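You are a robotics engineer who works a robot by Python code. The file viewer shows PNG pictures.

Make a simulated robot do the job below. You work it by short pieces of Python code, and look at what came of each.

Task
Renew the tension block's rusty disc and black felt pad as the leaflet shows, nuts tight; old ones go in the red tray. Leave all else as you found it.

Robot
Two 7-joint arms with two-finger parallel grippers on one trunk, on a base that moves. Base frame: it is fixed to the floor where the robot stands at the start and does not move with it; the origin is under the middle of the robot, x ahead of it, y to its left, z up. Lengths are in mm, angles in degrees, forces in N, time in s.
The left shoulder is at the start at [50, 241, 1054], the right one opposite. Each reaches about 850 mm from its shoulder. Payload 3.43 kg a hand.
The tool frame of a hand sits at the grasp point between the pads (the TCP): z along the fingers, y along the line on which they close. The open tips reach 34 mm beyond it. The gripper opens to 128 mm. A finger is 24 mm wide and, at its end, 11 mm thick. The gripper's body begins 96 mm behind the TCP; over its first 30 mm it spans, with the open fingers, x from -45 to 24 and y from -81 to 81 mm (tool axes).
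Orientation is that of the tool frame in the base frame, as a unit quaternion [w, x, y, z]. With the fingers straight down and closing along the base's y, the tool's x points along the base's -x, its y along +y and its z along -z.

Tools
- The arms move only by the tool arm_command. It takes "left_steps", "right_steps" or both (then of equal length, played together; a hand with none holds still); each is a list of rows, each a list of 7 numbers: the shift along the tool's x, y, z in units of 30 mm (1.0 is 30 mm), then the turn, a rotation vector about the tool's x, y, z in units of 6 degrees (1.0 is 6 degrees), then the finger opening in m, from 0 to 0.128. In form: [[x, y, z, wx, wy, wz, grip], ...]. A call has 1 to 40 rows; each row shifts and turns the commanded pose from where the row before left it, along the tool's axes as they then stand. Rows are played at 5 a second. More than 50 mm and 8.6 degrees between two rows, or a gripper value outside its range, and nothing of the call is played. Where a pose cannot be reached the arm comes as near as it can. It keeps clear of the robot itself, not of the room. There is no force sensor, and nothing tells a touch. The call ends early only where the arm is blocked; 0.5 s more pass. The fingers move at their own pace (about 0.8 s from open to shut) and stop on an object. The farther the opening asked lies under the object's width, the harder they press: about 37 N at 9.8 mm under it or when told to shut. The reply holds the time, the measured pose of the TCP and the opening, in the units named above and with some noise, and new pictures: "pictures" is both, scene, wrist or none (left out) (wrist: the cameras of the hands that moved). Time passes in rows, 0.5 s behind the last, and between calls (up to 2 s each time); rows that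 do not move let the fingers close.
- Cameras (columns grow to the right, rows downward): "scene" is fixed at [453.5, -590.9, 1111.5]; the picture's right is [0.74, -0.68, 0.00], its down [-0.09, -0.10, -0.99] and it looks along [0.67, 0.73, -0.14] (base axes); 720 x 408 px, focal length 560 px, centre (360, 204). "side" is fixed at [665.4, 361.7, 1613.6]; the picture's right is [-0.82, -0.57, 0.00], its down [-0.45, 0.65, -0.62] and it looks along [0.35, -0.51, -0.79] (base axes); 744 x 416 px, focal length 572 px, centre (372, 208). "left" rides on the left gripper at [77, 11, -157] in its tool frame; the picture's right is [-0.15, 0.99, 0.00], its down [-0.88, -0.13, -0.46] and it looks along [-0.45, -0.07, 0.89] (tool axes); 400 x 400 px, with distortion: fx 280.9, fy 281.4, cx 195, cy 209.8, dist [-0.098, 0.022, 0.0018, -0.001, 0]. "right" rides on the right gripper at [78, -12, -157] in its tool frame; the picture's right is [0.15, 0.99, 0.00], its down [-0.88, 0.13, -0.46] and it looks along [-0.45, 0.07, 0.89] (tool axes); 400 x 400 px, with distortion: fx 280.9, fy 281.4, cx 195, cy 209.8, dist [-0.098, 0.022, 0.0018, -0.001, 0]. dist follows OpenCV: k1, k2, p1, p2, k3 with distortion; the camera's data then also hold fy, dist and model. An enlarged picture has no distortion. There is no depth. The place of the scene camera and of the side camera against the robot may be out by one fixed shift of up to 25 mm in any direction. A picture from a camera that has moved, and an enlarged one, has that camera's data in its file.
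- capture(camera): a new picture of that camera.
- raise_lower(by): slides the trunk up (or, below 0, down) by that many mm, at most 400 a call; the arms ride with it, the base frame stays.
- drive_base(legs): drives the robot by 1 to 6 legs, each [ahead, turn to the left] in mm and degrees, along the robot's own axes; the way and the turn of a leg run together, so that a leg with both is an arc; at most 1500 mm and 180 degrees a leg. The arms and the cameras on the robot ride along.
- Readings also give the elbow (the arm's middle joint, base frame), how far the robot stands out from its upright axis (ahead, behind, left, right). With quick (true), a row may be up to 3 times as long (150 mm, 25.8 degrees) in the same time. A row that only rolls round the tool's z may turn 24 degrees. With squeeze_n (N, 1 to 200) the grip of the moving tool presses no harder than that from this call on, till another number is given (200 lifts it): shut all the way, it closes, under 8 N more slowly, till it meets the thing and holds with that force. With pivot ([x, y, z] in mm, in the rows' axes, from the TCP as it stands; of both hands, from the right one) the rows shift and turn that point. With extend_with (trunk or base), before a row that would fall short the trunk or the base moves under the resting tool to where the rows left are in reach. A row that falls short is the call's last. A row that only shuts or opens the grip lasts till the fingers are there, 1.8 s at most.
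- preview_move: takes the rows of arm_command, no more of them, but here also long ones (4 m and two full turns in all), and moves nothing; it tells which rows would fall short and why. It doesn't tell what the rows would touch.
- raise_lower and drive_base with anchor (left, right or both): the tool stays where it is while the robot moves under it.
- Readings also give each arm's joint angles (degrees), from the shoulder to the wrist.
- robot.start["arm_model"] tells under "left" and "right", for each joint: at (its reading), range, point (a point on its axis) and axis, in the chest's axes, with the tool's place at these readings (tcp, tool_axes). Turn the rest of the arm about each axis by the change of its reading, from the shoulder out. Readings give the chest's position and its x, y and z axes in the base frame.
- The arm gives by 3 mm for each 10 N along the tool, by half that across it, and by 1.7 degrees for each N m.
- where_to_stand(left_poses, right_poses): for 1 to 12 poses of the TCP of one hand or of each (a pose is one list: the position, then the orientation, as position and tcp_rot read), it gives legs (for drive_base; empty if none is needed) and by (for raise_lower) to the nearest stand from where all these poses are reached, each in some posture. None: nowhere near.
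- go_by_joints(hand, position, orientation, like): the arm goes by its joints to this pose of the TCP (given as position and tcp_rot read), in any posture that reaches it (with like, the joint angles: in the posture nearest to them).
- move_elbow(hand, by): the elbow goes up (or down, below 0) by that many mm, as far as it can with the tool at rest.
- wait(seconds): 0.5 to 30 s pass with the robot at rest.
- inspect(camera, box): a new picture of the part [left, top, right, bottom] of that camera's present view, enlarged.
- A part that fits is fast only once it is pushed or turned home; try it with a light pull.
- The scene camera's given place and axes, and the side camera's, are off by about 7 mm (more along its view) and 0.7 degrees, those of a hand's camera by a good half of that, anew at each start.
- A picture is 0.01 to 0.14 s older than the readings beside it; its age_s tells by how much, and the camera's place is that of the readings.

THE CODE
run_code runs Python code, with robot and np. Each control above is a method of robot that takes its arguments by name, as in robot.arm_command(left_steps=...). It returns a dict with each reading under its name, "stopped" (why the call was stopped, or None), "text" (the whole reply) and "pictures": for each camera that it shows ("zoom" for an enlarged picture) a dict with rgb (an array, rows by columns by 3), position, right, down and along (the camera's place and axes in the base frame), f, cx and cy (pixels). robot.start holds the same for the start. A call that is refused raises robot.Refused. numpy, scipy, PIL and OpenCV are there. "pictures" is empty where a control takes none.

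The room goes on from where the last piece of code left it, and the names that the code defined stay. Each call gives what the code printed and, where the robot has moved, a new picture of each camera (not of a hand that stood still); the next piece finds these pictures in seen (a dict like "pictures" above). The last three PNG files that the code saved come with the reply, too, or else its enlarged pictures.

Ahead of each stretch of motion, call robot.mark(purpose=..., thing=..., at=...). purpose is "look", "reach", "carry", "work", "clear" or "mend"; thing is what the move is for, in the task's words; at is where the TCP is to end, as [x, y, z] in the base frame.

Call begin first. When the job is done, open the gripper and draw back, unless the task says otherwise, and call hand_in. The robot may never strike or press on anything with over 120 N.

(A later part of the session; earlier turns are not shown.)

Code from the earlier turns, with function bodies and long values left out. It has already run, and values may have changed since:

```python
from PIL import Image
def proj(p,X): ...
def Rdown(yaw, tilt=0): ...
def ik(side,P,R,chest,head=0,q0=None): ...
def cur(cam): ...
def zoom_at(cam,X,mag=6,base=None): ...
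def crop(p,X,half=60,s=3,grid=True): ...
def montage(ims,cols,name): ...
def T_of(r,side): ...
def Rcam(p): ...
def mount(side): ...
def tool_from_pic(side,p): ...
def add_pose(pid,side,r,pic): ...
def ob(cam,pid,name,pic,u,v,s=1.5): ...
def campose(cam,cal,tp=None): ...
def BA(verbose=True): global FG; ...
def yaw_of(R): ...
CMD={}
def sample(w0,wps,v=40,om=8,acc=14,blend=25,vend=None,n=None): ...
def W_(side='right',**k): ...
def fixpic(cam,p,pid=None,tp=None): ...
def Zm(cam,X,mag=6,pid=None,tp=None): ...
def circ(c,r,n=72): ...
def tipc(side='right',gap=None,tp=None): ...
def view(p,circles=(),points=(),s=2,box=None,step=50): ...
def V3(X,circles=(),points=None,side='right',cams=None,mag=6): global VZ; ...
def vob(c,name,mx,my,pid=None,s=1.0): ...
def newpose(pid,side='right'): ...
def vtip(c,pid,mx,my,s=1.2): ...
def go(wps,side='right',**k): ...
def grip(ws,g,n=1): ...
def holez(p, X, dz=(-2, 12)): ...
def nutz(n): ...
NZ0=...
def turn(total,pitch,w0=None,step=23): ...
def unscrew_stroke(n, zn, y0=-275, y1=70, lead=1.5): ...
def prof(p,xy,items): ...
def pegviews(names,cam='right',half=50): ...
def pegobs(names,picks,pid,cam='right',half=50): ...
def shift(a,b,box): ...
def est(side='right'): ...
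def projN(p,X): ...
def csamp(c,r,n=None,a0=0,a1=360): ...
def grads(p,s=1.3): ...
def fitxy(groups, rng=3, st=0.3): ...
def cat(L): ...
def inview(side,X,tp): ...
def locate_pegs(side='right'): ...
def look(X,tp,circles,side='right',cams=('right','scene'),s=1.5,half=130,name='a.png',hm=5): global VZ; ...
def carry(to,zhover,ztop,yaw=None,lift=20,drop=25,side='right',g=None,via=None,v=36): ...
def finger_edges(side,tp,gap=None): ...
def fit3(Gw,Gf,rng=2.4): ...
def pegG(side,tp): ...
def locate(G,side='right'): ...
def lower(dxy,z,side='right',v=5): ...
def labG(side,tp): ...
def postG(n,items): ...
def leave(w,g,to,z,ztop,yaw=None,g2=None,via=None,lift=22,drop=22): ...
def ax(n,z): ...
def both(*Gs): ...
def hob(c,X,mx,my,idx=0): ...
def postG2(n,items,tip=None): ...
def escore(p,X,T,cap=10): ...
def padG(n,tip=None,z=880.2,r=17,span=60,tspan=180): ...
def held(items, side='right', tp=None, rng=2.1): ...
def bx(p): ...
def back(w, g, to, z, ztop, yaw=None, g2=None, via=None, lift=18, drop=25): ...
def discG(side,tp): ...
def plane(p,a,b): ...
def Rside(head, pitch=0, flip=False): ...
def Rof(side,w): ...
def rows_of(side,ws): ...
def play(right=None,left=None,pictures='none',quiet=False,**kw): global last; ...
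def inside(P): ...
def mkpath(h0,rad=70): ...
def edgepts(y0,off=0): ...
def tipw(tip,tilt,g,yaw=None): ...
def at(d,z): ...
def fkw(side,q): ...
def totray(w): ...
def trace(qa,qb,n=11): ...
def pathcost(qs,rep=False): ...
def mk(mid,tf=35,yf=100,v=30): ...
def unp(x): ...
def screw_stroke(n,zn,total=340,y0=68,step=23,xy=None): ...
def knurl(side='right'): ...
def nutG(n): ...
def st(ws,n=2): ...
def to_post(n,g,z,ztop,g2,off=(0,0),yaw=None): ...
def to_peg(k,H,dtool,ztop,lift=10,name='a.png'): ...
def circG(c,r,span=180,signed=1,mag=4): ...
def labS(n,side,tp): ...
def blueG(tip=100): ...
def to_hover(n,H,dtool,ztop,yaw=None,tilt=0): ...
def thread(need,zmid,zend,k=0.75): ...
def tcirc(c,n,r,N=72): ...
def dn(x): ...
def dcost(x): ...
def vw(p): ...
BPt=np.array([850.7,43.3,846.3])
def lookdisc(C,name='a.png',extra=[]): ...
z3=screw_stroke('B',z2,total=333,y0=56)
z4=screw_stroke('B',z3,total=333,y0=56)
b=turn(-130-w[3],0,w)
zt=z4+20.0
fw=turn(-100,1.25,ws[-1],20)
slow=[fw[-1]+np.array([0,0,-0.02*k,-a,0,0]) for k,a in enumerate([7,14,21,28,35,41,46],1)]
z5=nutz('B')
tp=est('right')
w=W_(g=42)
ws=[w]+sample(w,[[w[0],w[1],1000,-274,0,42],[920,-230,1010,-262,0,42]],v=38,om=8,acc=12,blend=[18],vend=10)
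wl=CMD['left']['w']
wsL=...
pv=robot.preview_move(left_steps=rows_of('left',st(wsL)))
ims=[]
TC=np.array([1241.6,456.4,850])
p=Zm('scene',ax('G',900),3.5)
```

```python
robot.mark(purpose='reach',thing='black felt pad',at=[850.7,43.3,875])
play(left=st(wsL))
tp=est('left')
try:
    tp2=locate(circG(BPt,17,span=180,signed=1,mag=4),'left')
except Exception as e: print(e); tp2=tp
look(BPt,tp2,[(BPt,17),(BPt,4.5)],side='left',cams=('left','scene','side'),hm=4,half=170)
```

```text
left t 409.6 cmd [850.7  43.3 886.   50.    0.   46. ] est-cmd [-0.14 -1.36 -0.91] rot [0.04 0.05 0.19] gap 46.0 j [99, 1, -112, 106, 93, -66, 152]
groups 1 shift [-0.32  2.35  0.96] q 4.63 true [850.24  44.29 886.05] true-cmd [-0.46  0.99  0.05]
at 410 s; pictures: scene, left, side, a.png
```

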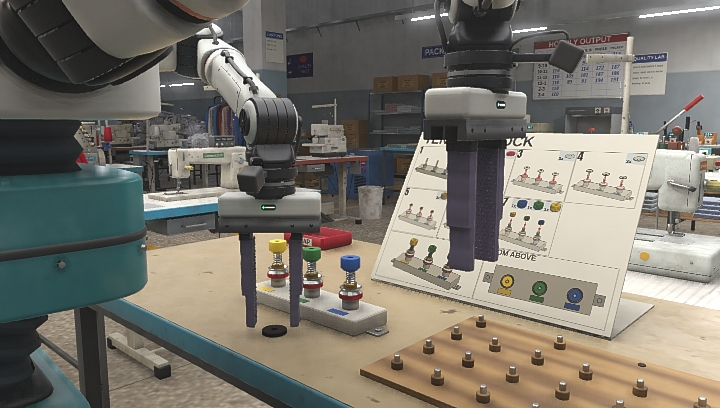

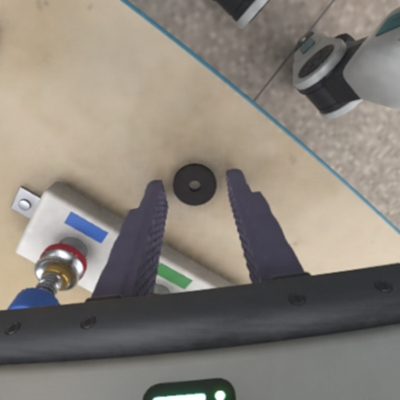

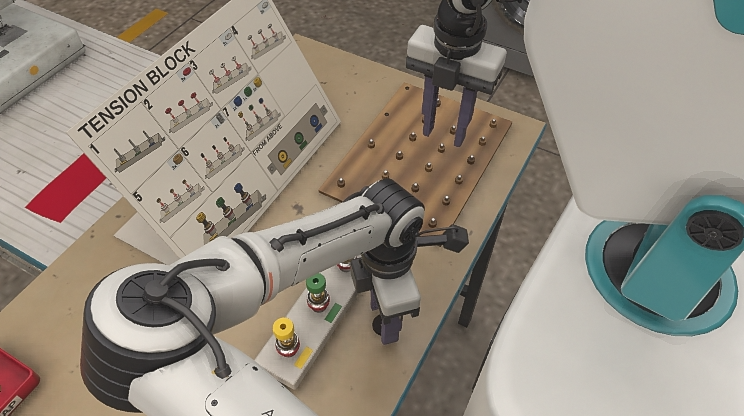

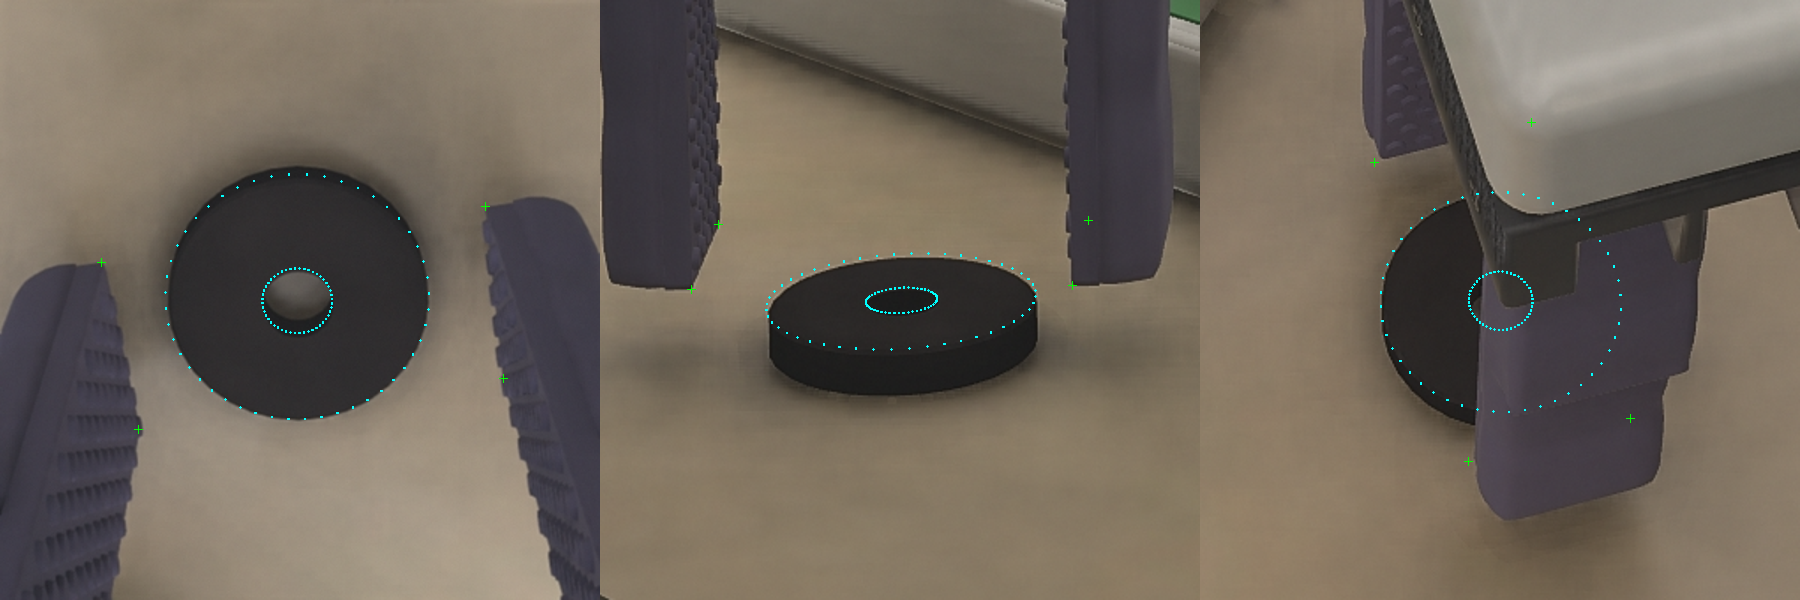

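```python
play(left=st(lower([0.3,-0.7],873.9,side='left',v=6),1))
tp2=locate(circG(BPt,17,span=180,signed=1,mag=4),'left'); print('tips above table',tp2[0][2]-33.8-840.4)
if tp2[0][2]-33.8-840.4<1.0:
    play(left=[W_('left',g=26),W_('left',g=26)])
look(BPt,tp2,[(BPt,17),(BPt,4.5)],side='left',cams=('left','scene'),hm=4,half=170)
```

```text
left t 410.7 cmd [851.   42.6 873.9  50.    0.   46. ] est-cmd [-0.22  1.04 -0.4 ] rot [0.07 0.07 0.21] gap 46.0 j [97, 0, -114, 105, 91, -65, 152]
groups 1 shift [ 1.45  1.41 -1.4 ] q 2.12 true [852.23  45.05 872.09] true-cmd [ 1.23  2.45 -1.81]
tips above table -2.105059187261986
left t 412.0 cmd [851.   42.6 873.9  50.    0.   26. ] est-cmd [-0.09  1.14 -0.19] rot [0.03 0.01 0.21] gap 32.6 j [97, 0, -114, 105, 91, -65, 152]
at 412 s; pictures: scene, left, side, a.png
```

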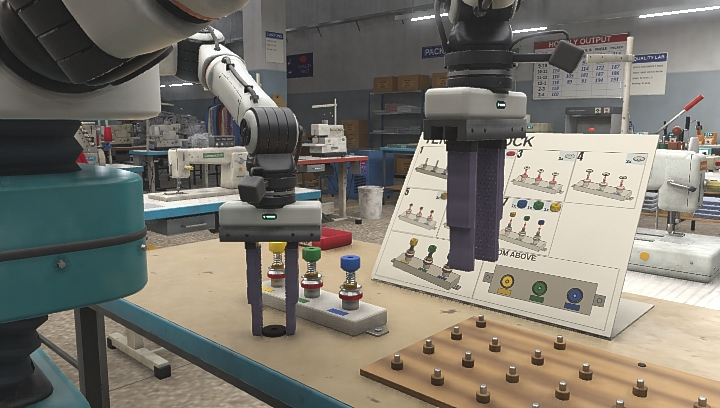

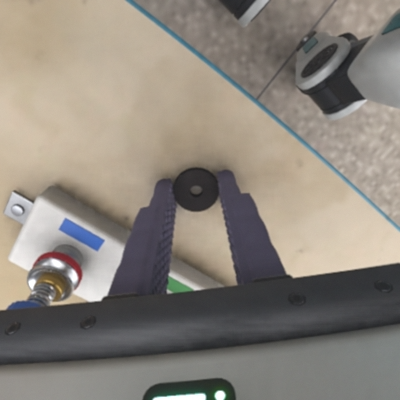

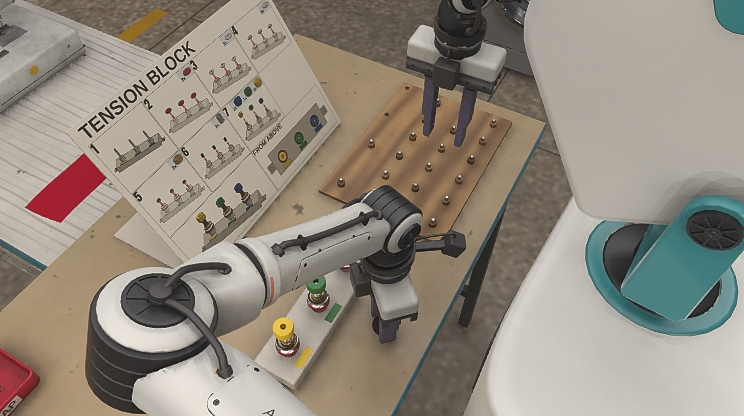

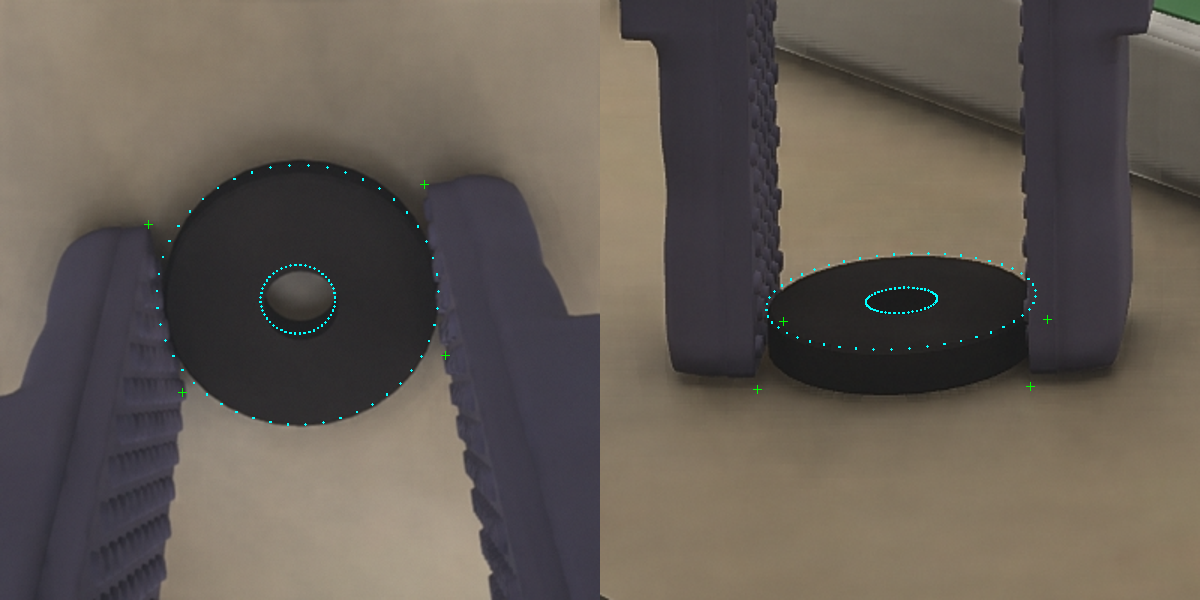

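```python
def padw(c,yaw,tilt,g):
    w=np.array([0,0,0,yaw,tilt,g],float); w[:3]=np.array(c,float)-Rof('left',w)@np.array([2.5,0,31.]); return w
wl=CMD['left']['w']
hov=padw([1238,480,895],10,22,26); fin=padw([1238,480,853],10,22,26)
ws=sample(wl,[[851,46,960,50,0,26],[890,170,1000,44,0,26],[1050,370,990,26,10,26],list(hov+[-6,0,22,0,0,0]),hov],v=40,om=8,acc=9,blend=[35,60,60,18],vend=6)
print(np.round(ws,1))
pv=robot.preview_move(left_steps=rows_of('left',ws+sample(hov,[fin],v=14,acc=6))); print(pv['text'][:400])
```

```text
[[ 851.    42.8  879.7   50.     0.    26. ]
 [ 851.    43.4  894.    50.     0.    26. ]
 [ 851.    44.3  917.    50.     0.    26. ]
 [ 852.4   50.   947.8   49.8    0.    26. ]
 [ 861.2   78.6  970.5   48.4    0.    26. ]
 [ 872.5  114.3  982.    46.7    0.    26. ]
 [ 886.1  149.8  991.6   44.8    0.2   26. ]
 [ 904.4  184.1  996.9   42.5    1.    26. ]
 [ 926.9  216.1  997.7   39.8    2.3   26. ]
 [ 951.4  246.7  996.2   37.1    3.8   26. ]
 [ 975.9  277.3  994.6   34.3    5.4   26. ]
 [1000.4  308.   993.1   31.6    6.9   26. ]
 [1025.3  338.2  991.3   28.8    8.5   26. ]
 [1052.8  365.8  987.5   25.9   10.3   26. ]
 [1083.1  390.   981.5   23.    12.3   26. ]
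 [1115.3  411.   973.6   20.    14.5   26. ]
 [1147.   430.8  965.7   17.    16.7   26. ]
 [1174.2  447.9  958.9   14.5   18.6   26. ]
 [1196.6  461.9  953.3   12.4   20.2   26. ]
 [1214.1  472.8  948.    10.8   21.4   26. ]
 [1224.3  477.7  937.7   10.1   21.9   26. ]
 [1227.8  478.4  928.6   10.    22.    26. ]
 [1228.8  478.4  924.7   10.    22.    26. ]]
every row is in reach
at 412 s; pictures: scene, side
```

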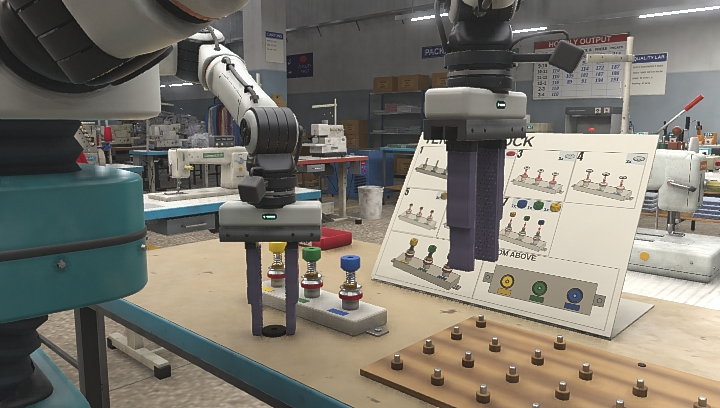

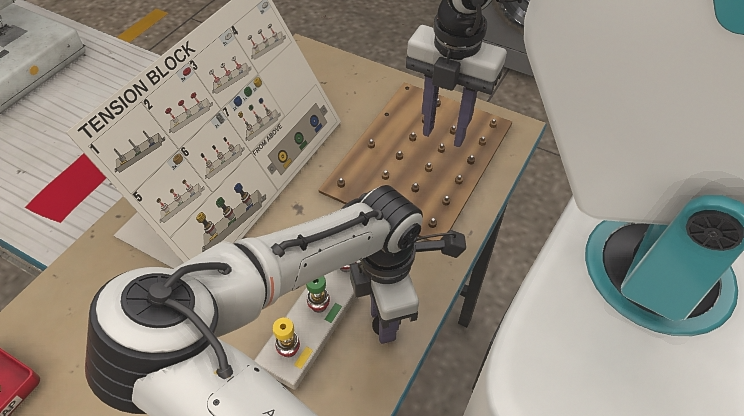

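```python
robot.mark(purpose='carry',thing='black felt pad',at=[float(x) for x in fin[:3]])
play(left=st(ws,1))
tp=est('left')
ims=[]
C=np.array([1238,480,843.])
p=Zm('left',np.array([1241.6,460,850]),2.0,tp=tp); ims.append(view(p,[(C,17)],[C+[0,-31,0],C+[0,31,0]],1.5))
p=Zm('scene',TC+[0,0,30],5); ims.append(view(p,[(C,17)],[],1.2))
montage(ims,2,'a.png')
```

```text
left t 417.0 cmd [1228.85  478.39  924.68   10.     22.     26.  ] est-cmd [ 1.27 -0.23 -0.66] rot [0.03 0.02 0.04] gap 32.6 j [89, 33, -104, 42, 93, -59, 20]
at 417 s; pictures: scene, left, side, a.png
```

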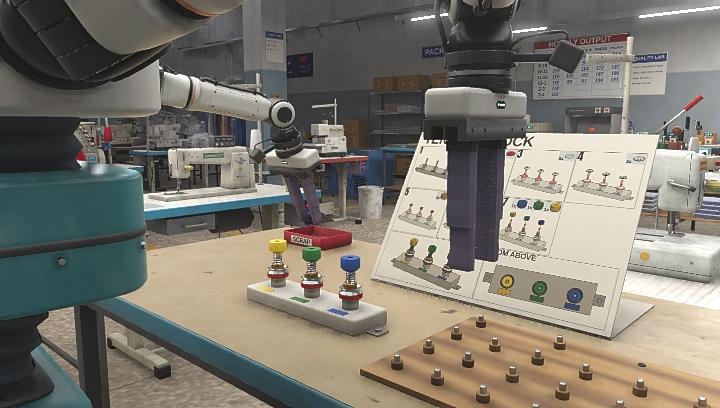

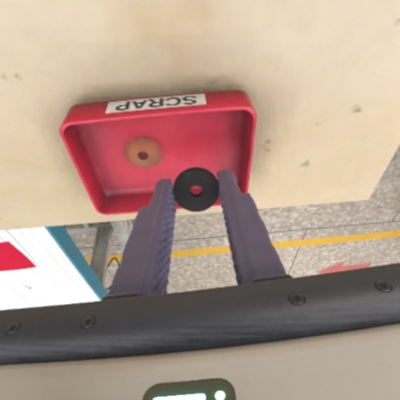

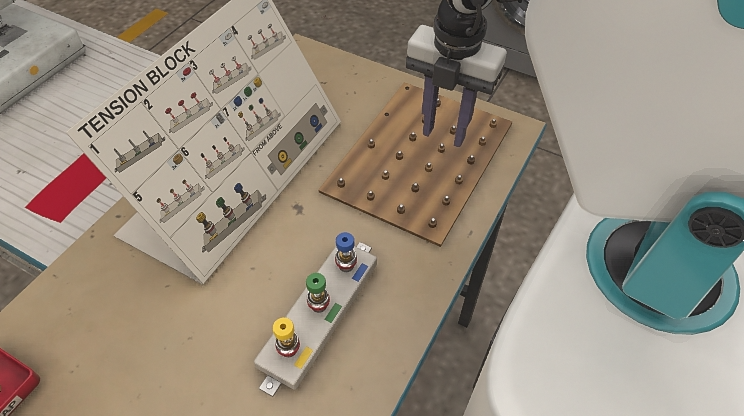

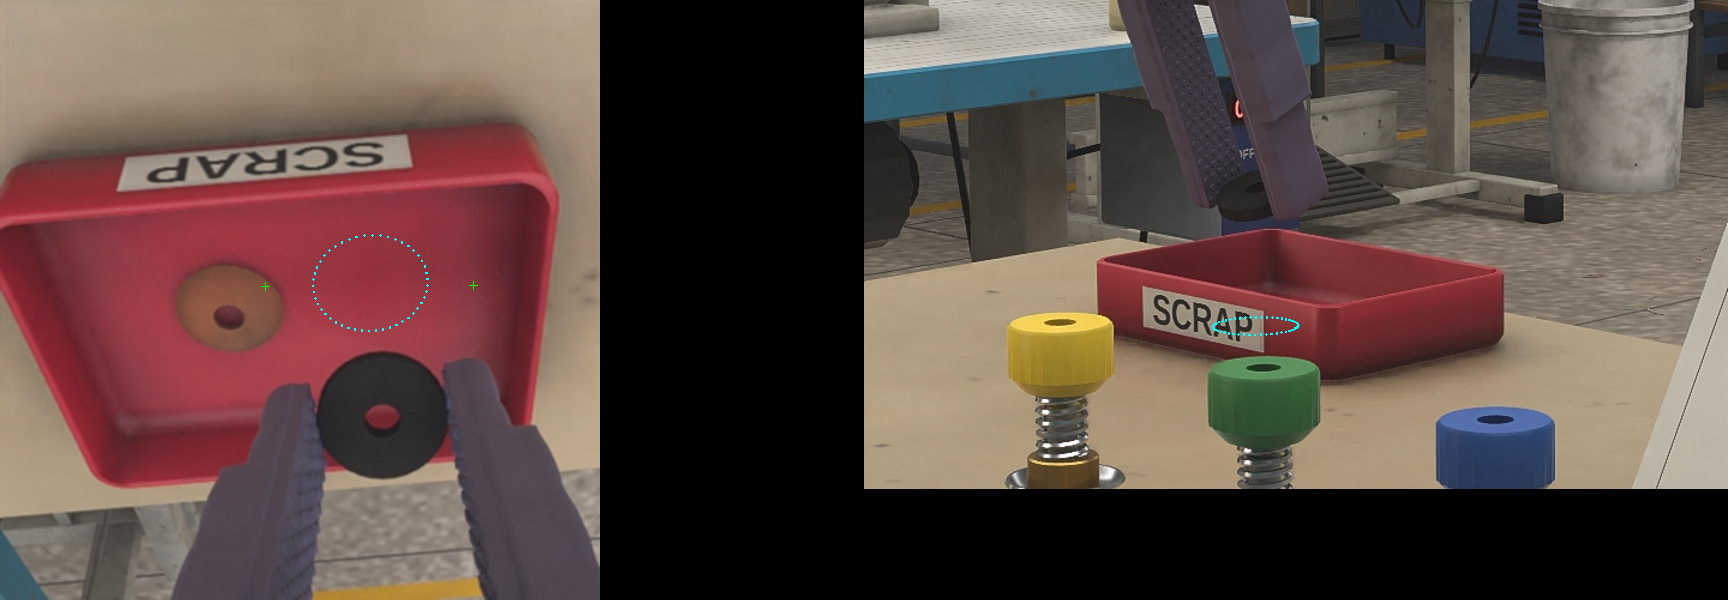

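```python
fin=padw([1238,482,853.3],10,22,26)
play(left=st(sample(CMD['left']['w'],[fin],v=14,acc=6,vend=4),1))
robot.mark(purpose='clear',thing='black felt pad',at=[1160,465,1000])
w=W_('left',g=39)
ws=[w,w.copy()]+sample(w,[list(w+[-12,0,55,0,0,0]),[1170,468,985,12,20,44]],v=30,om=8,acc=8,blend=[25],vend=8)
pv=robot.preview_move(left_steps=rows_of('left',ws)); print(pv['text'][:200])
assert 'every row is in reach' in pv['text']
play(left=st(ws,1))
tp=est('left')
ims=[]
p=Zm('left',np.array([1241.6,460,850]),2.2,tp=tp); ims.append(view(p,[],[],1.5))
p=Zm('scene',TC+[0,0,30],5); ims.append(view(p,[],[],1.2))
montage(ims,2,'a.png')
```

```text
left t 418.6 cmd [1228.85  480.39  882.98   10.     22.     26.  ] est-cmd [ 0.62 -1.08  1.07] rot [-0.03  0.07  0.01] gap 32.6 j [85, 31, -107, 38, 96, -54, 18]
every row is in reach
left t 421.6 cmd [1170.  468.  985.   12.   20.   44.] est-cmd [ 0.88 -0.74 -0.54] rot [ 0.09 -0.1  -0.02] gap 42.7 j [102, 45, -110, 68, 91, -65, 35]
at 422 s; pictures: scene, left, side, a.png
```

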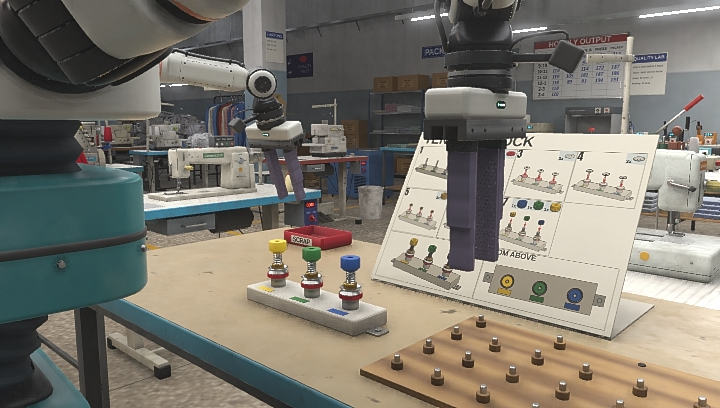

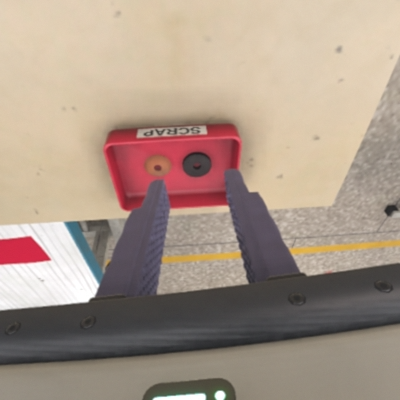

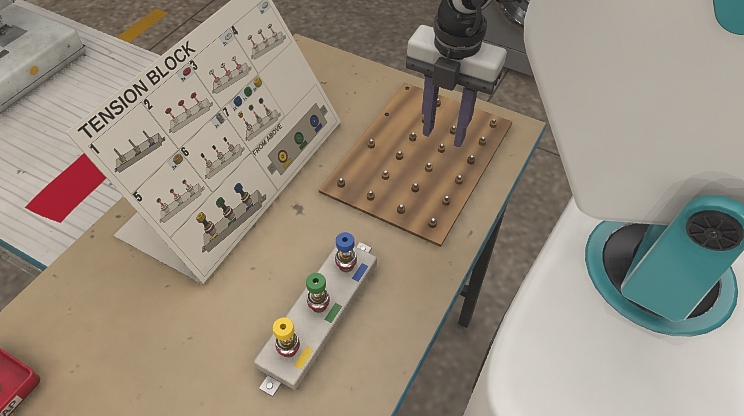

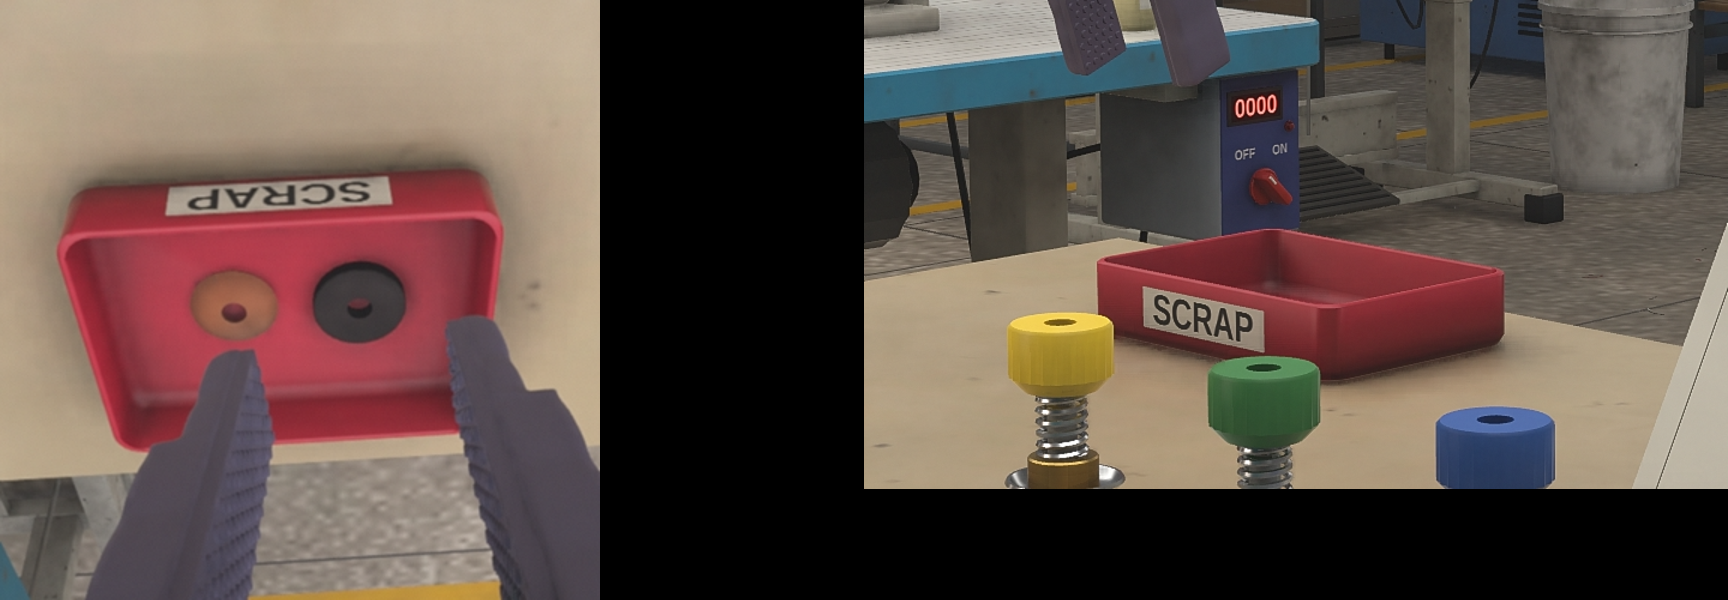

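```python
ims=[]
for n in 'YGB':
    print(n,'nut above its first height',round(nutz(n)-NZ0[n],2))
    p=Zm('scene',ax(n,905),6); u,v=proj(p,ax(n,905)); ims.append(view(p,[],[],2.0,(int(u-120),int(max(0,v-200)),int(u+120),int(max(0,v-200)+400))))
montage(ims,3,'a.png')
r=robot.inspect(camera='side',box=[60,0,350,290]); Image.fromarray(r['pictures']['zoom']['rgb']).resize((900,900) if r['pictures']['zoom']['rgb'].shape[0]==r['pictures']['zoom']['rgb'].shape[1] else (1100,int(1100*r['pictures']['zoom']['rgb'].shape[0]/r['pictures']['zoom']['rgb'].shape[1]))).save('b.png')
r=robot.inspect(camera='scene',box=[230,210,720,408]); Image.fromarray(r['pictures']['zoom']['rgb']).save('c.png')
```

```text
Y nut above its first height 0.07
G nut above its first height 0.06
B nut above its first height -0.03
at 422 s; pictures: a.png, b.png, c.png
```

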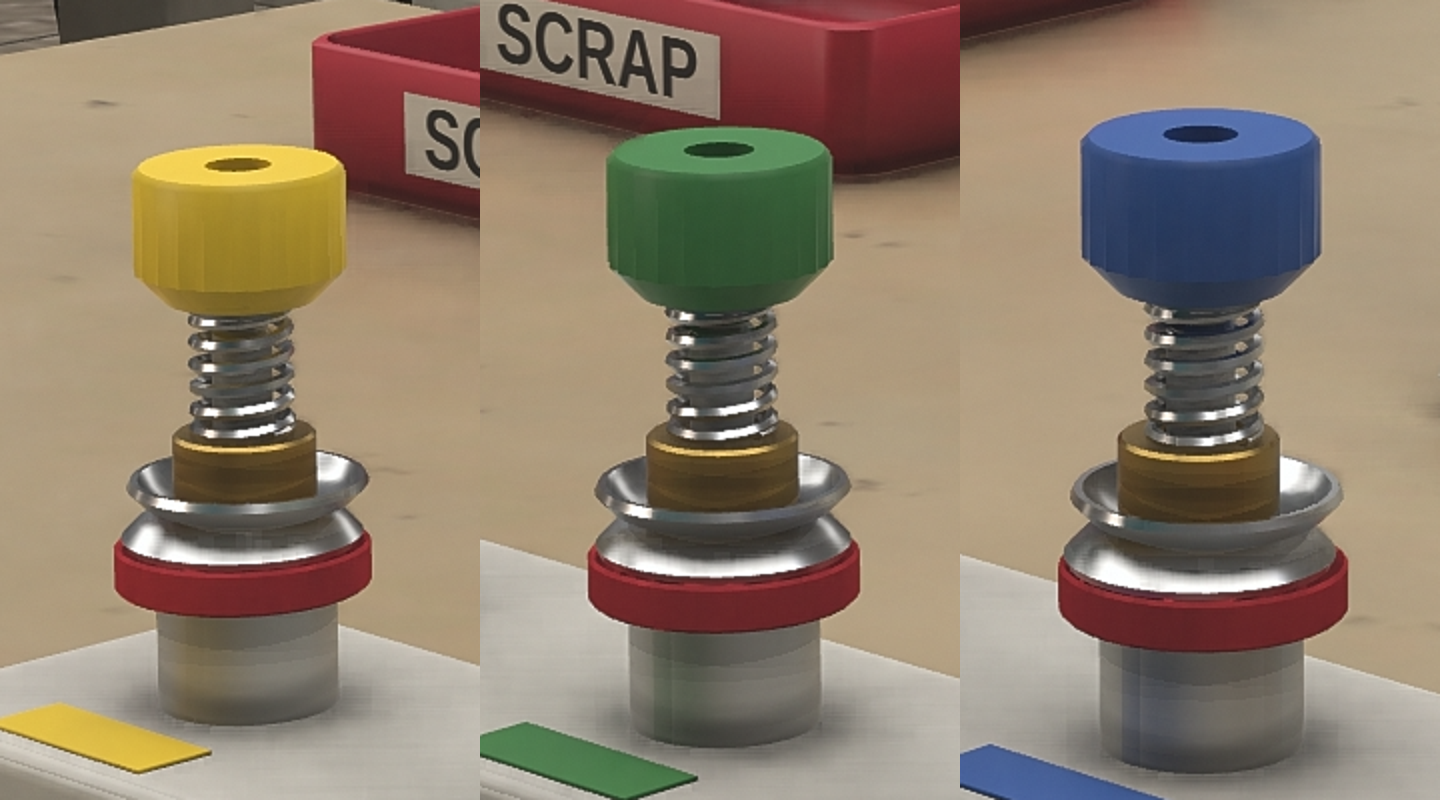

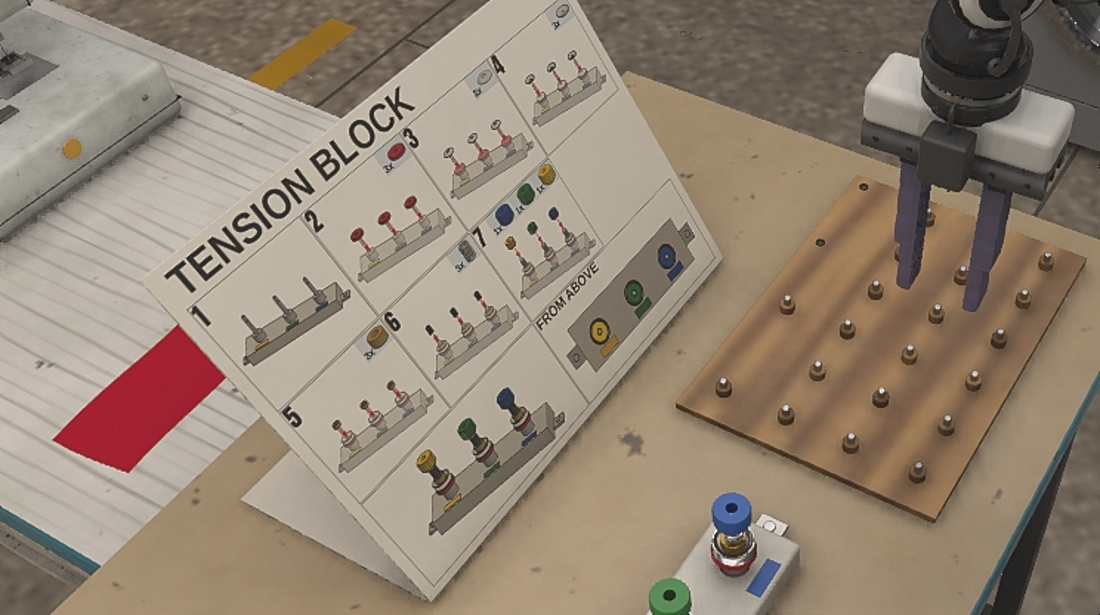

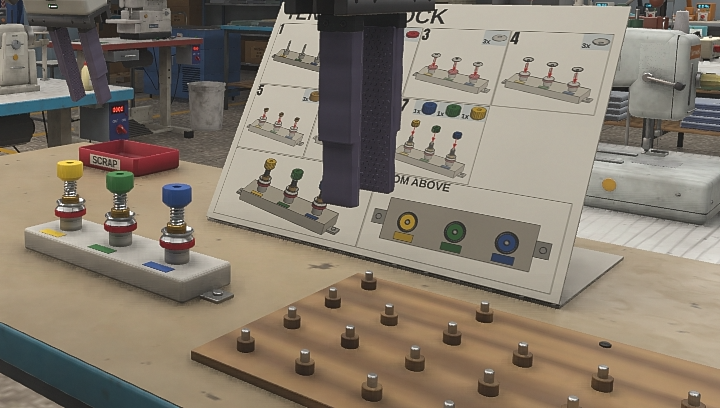

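Request:
hand_in()

```text
Handed in.
```

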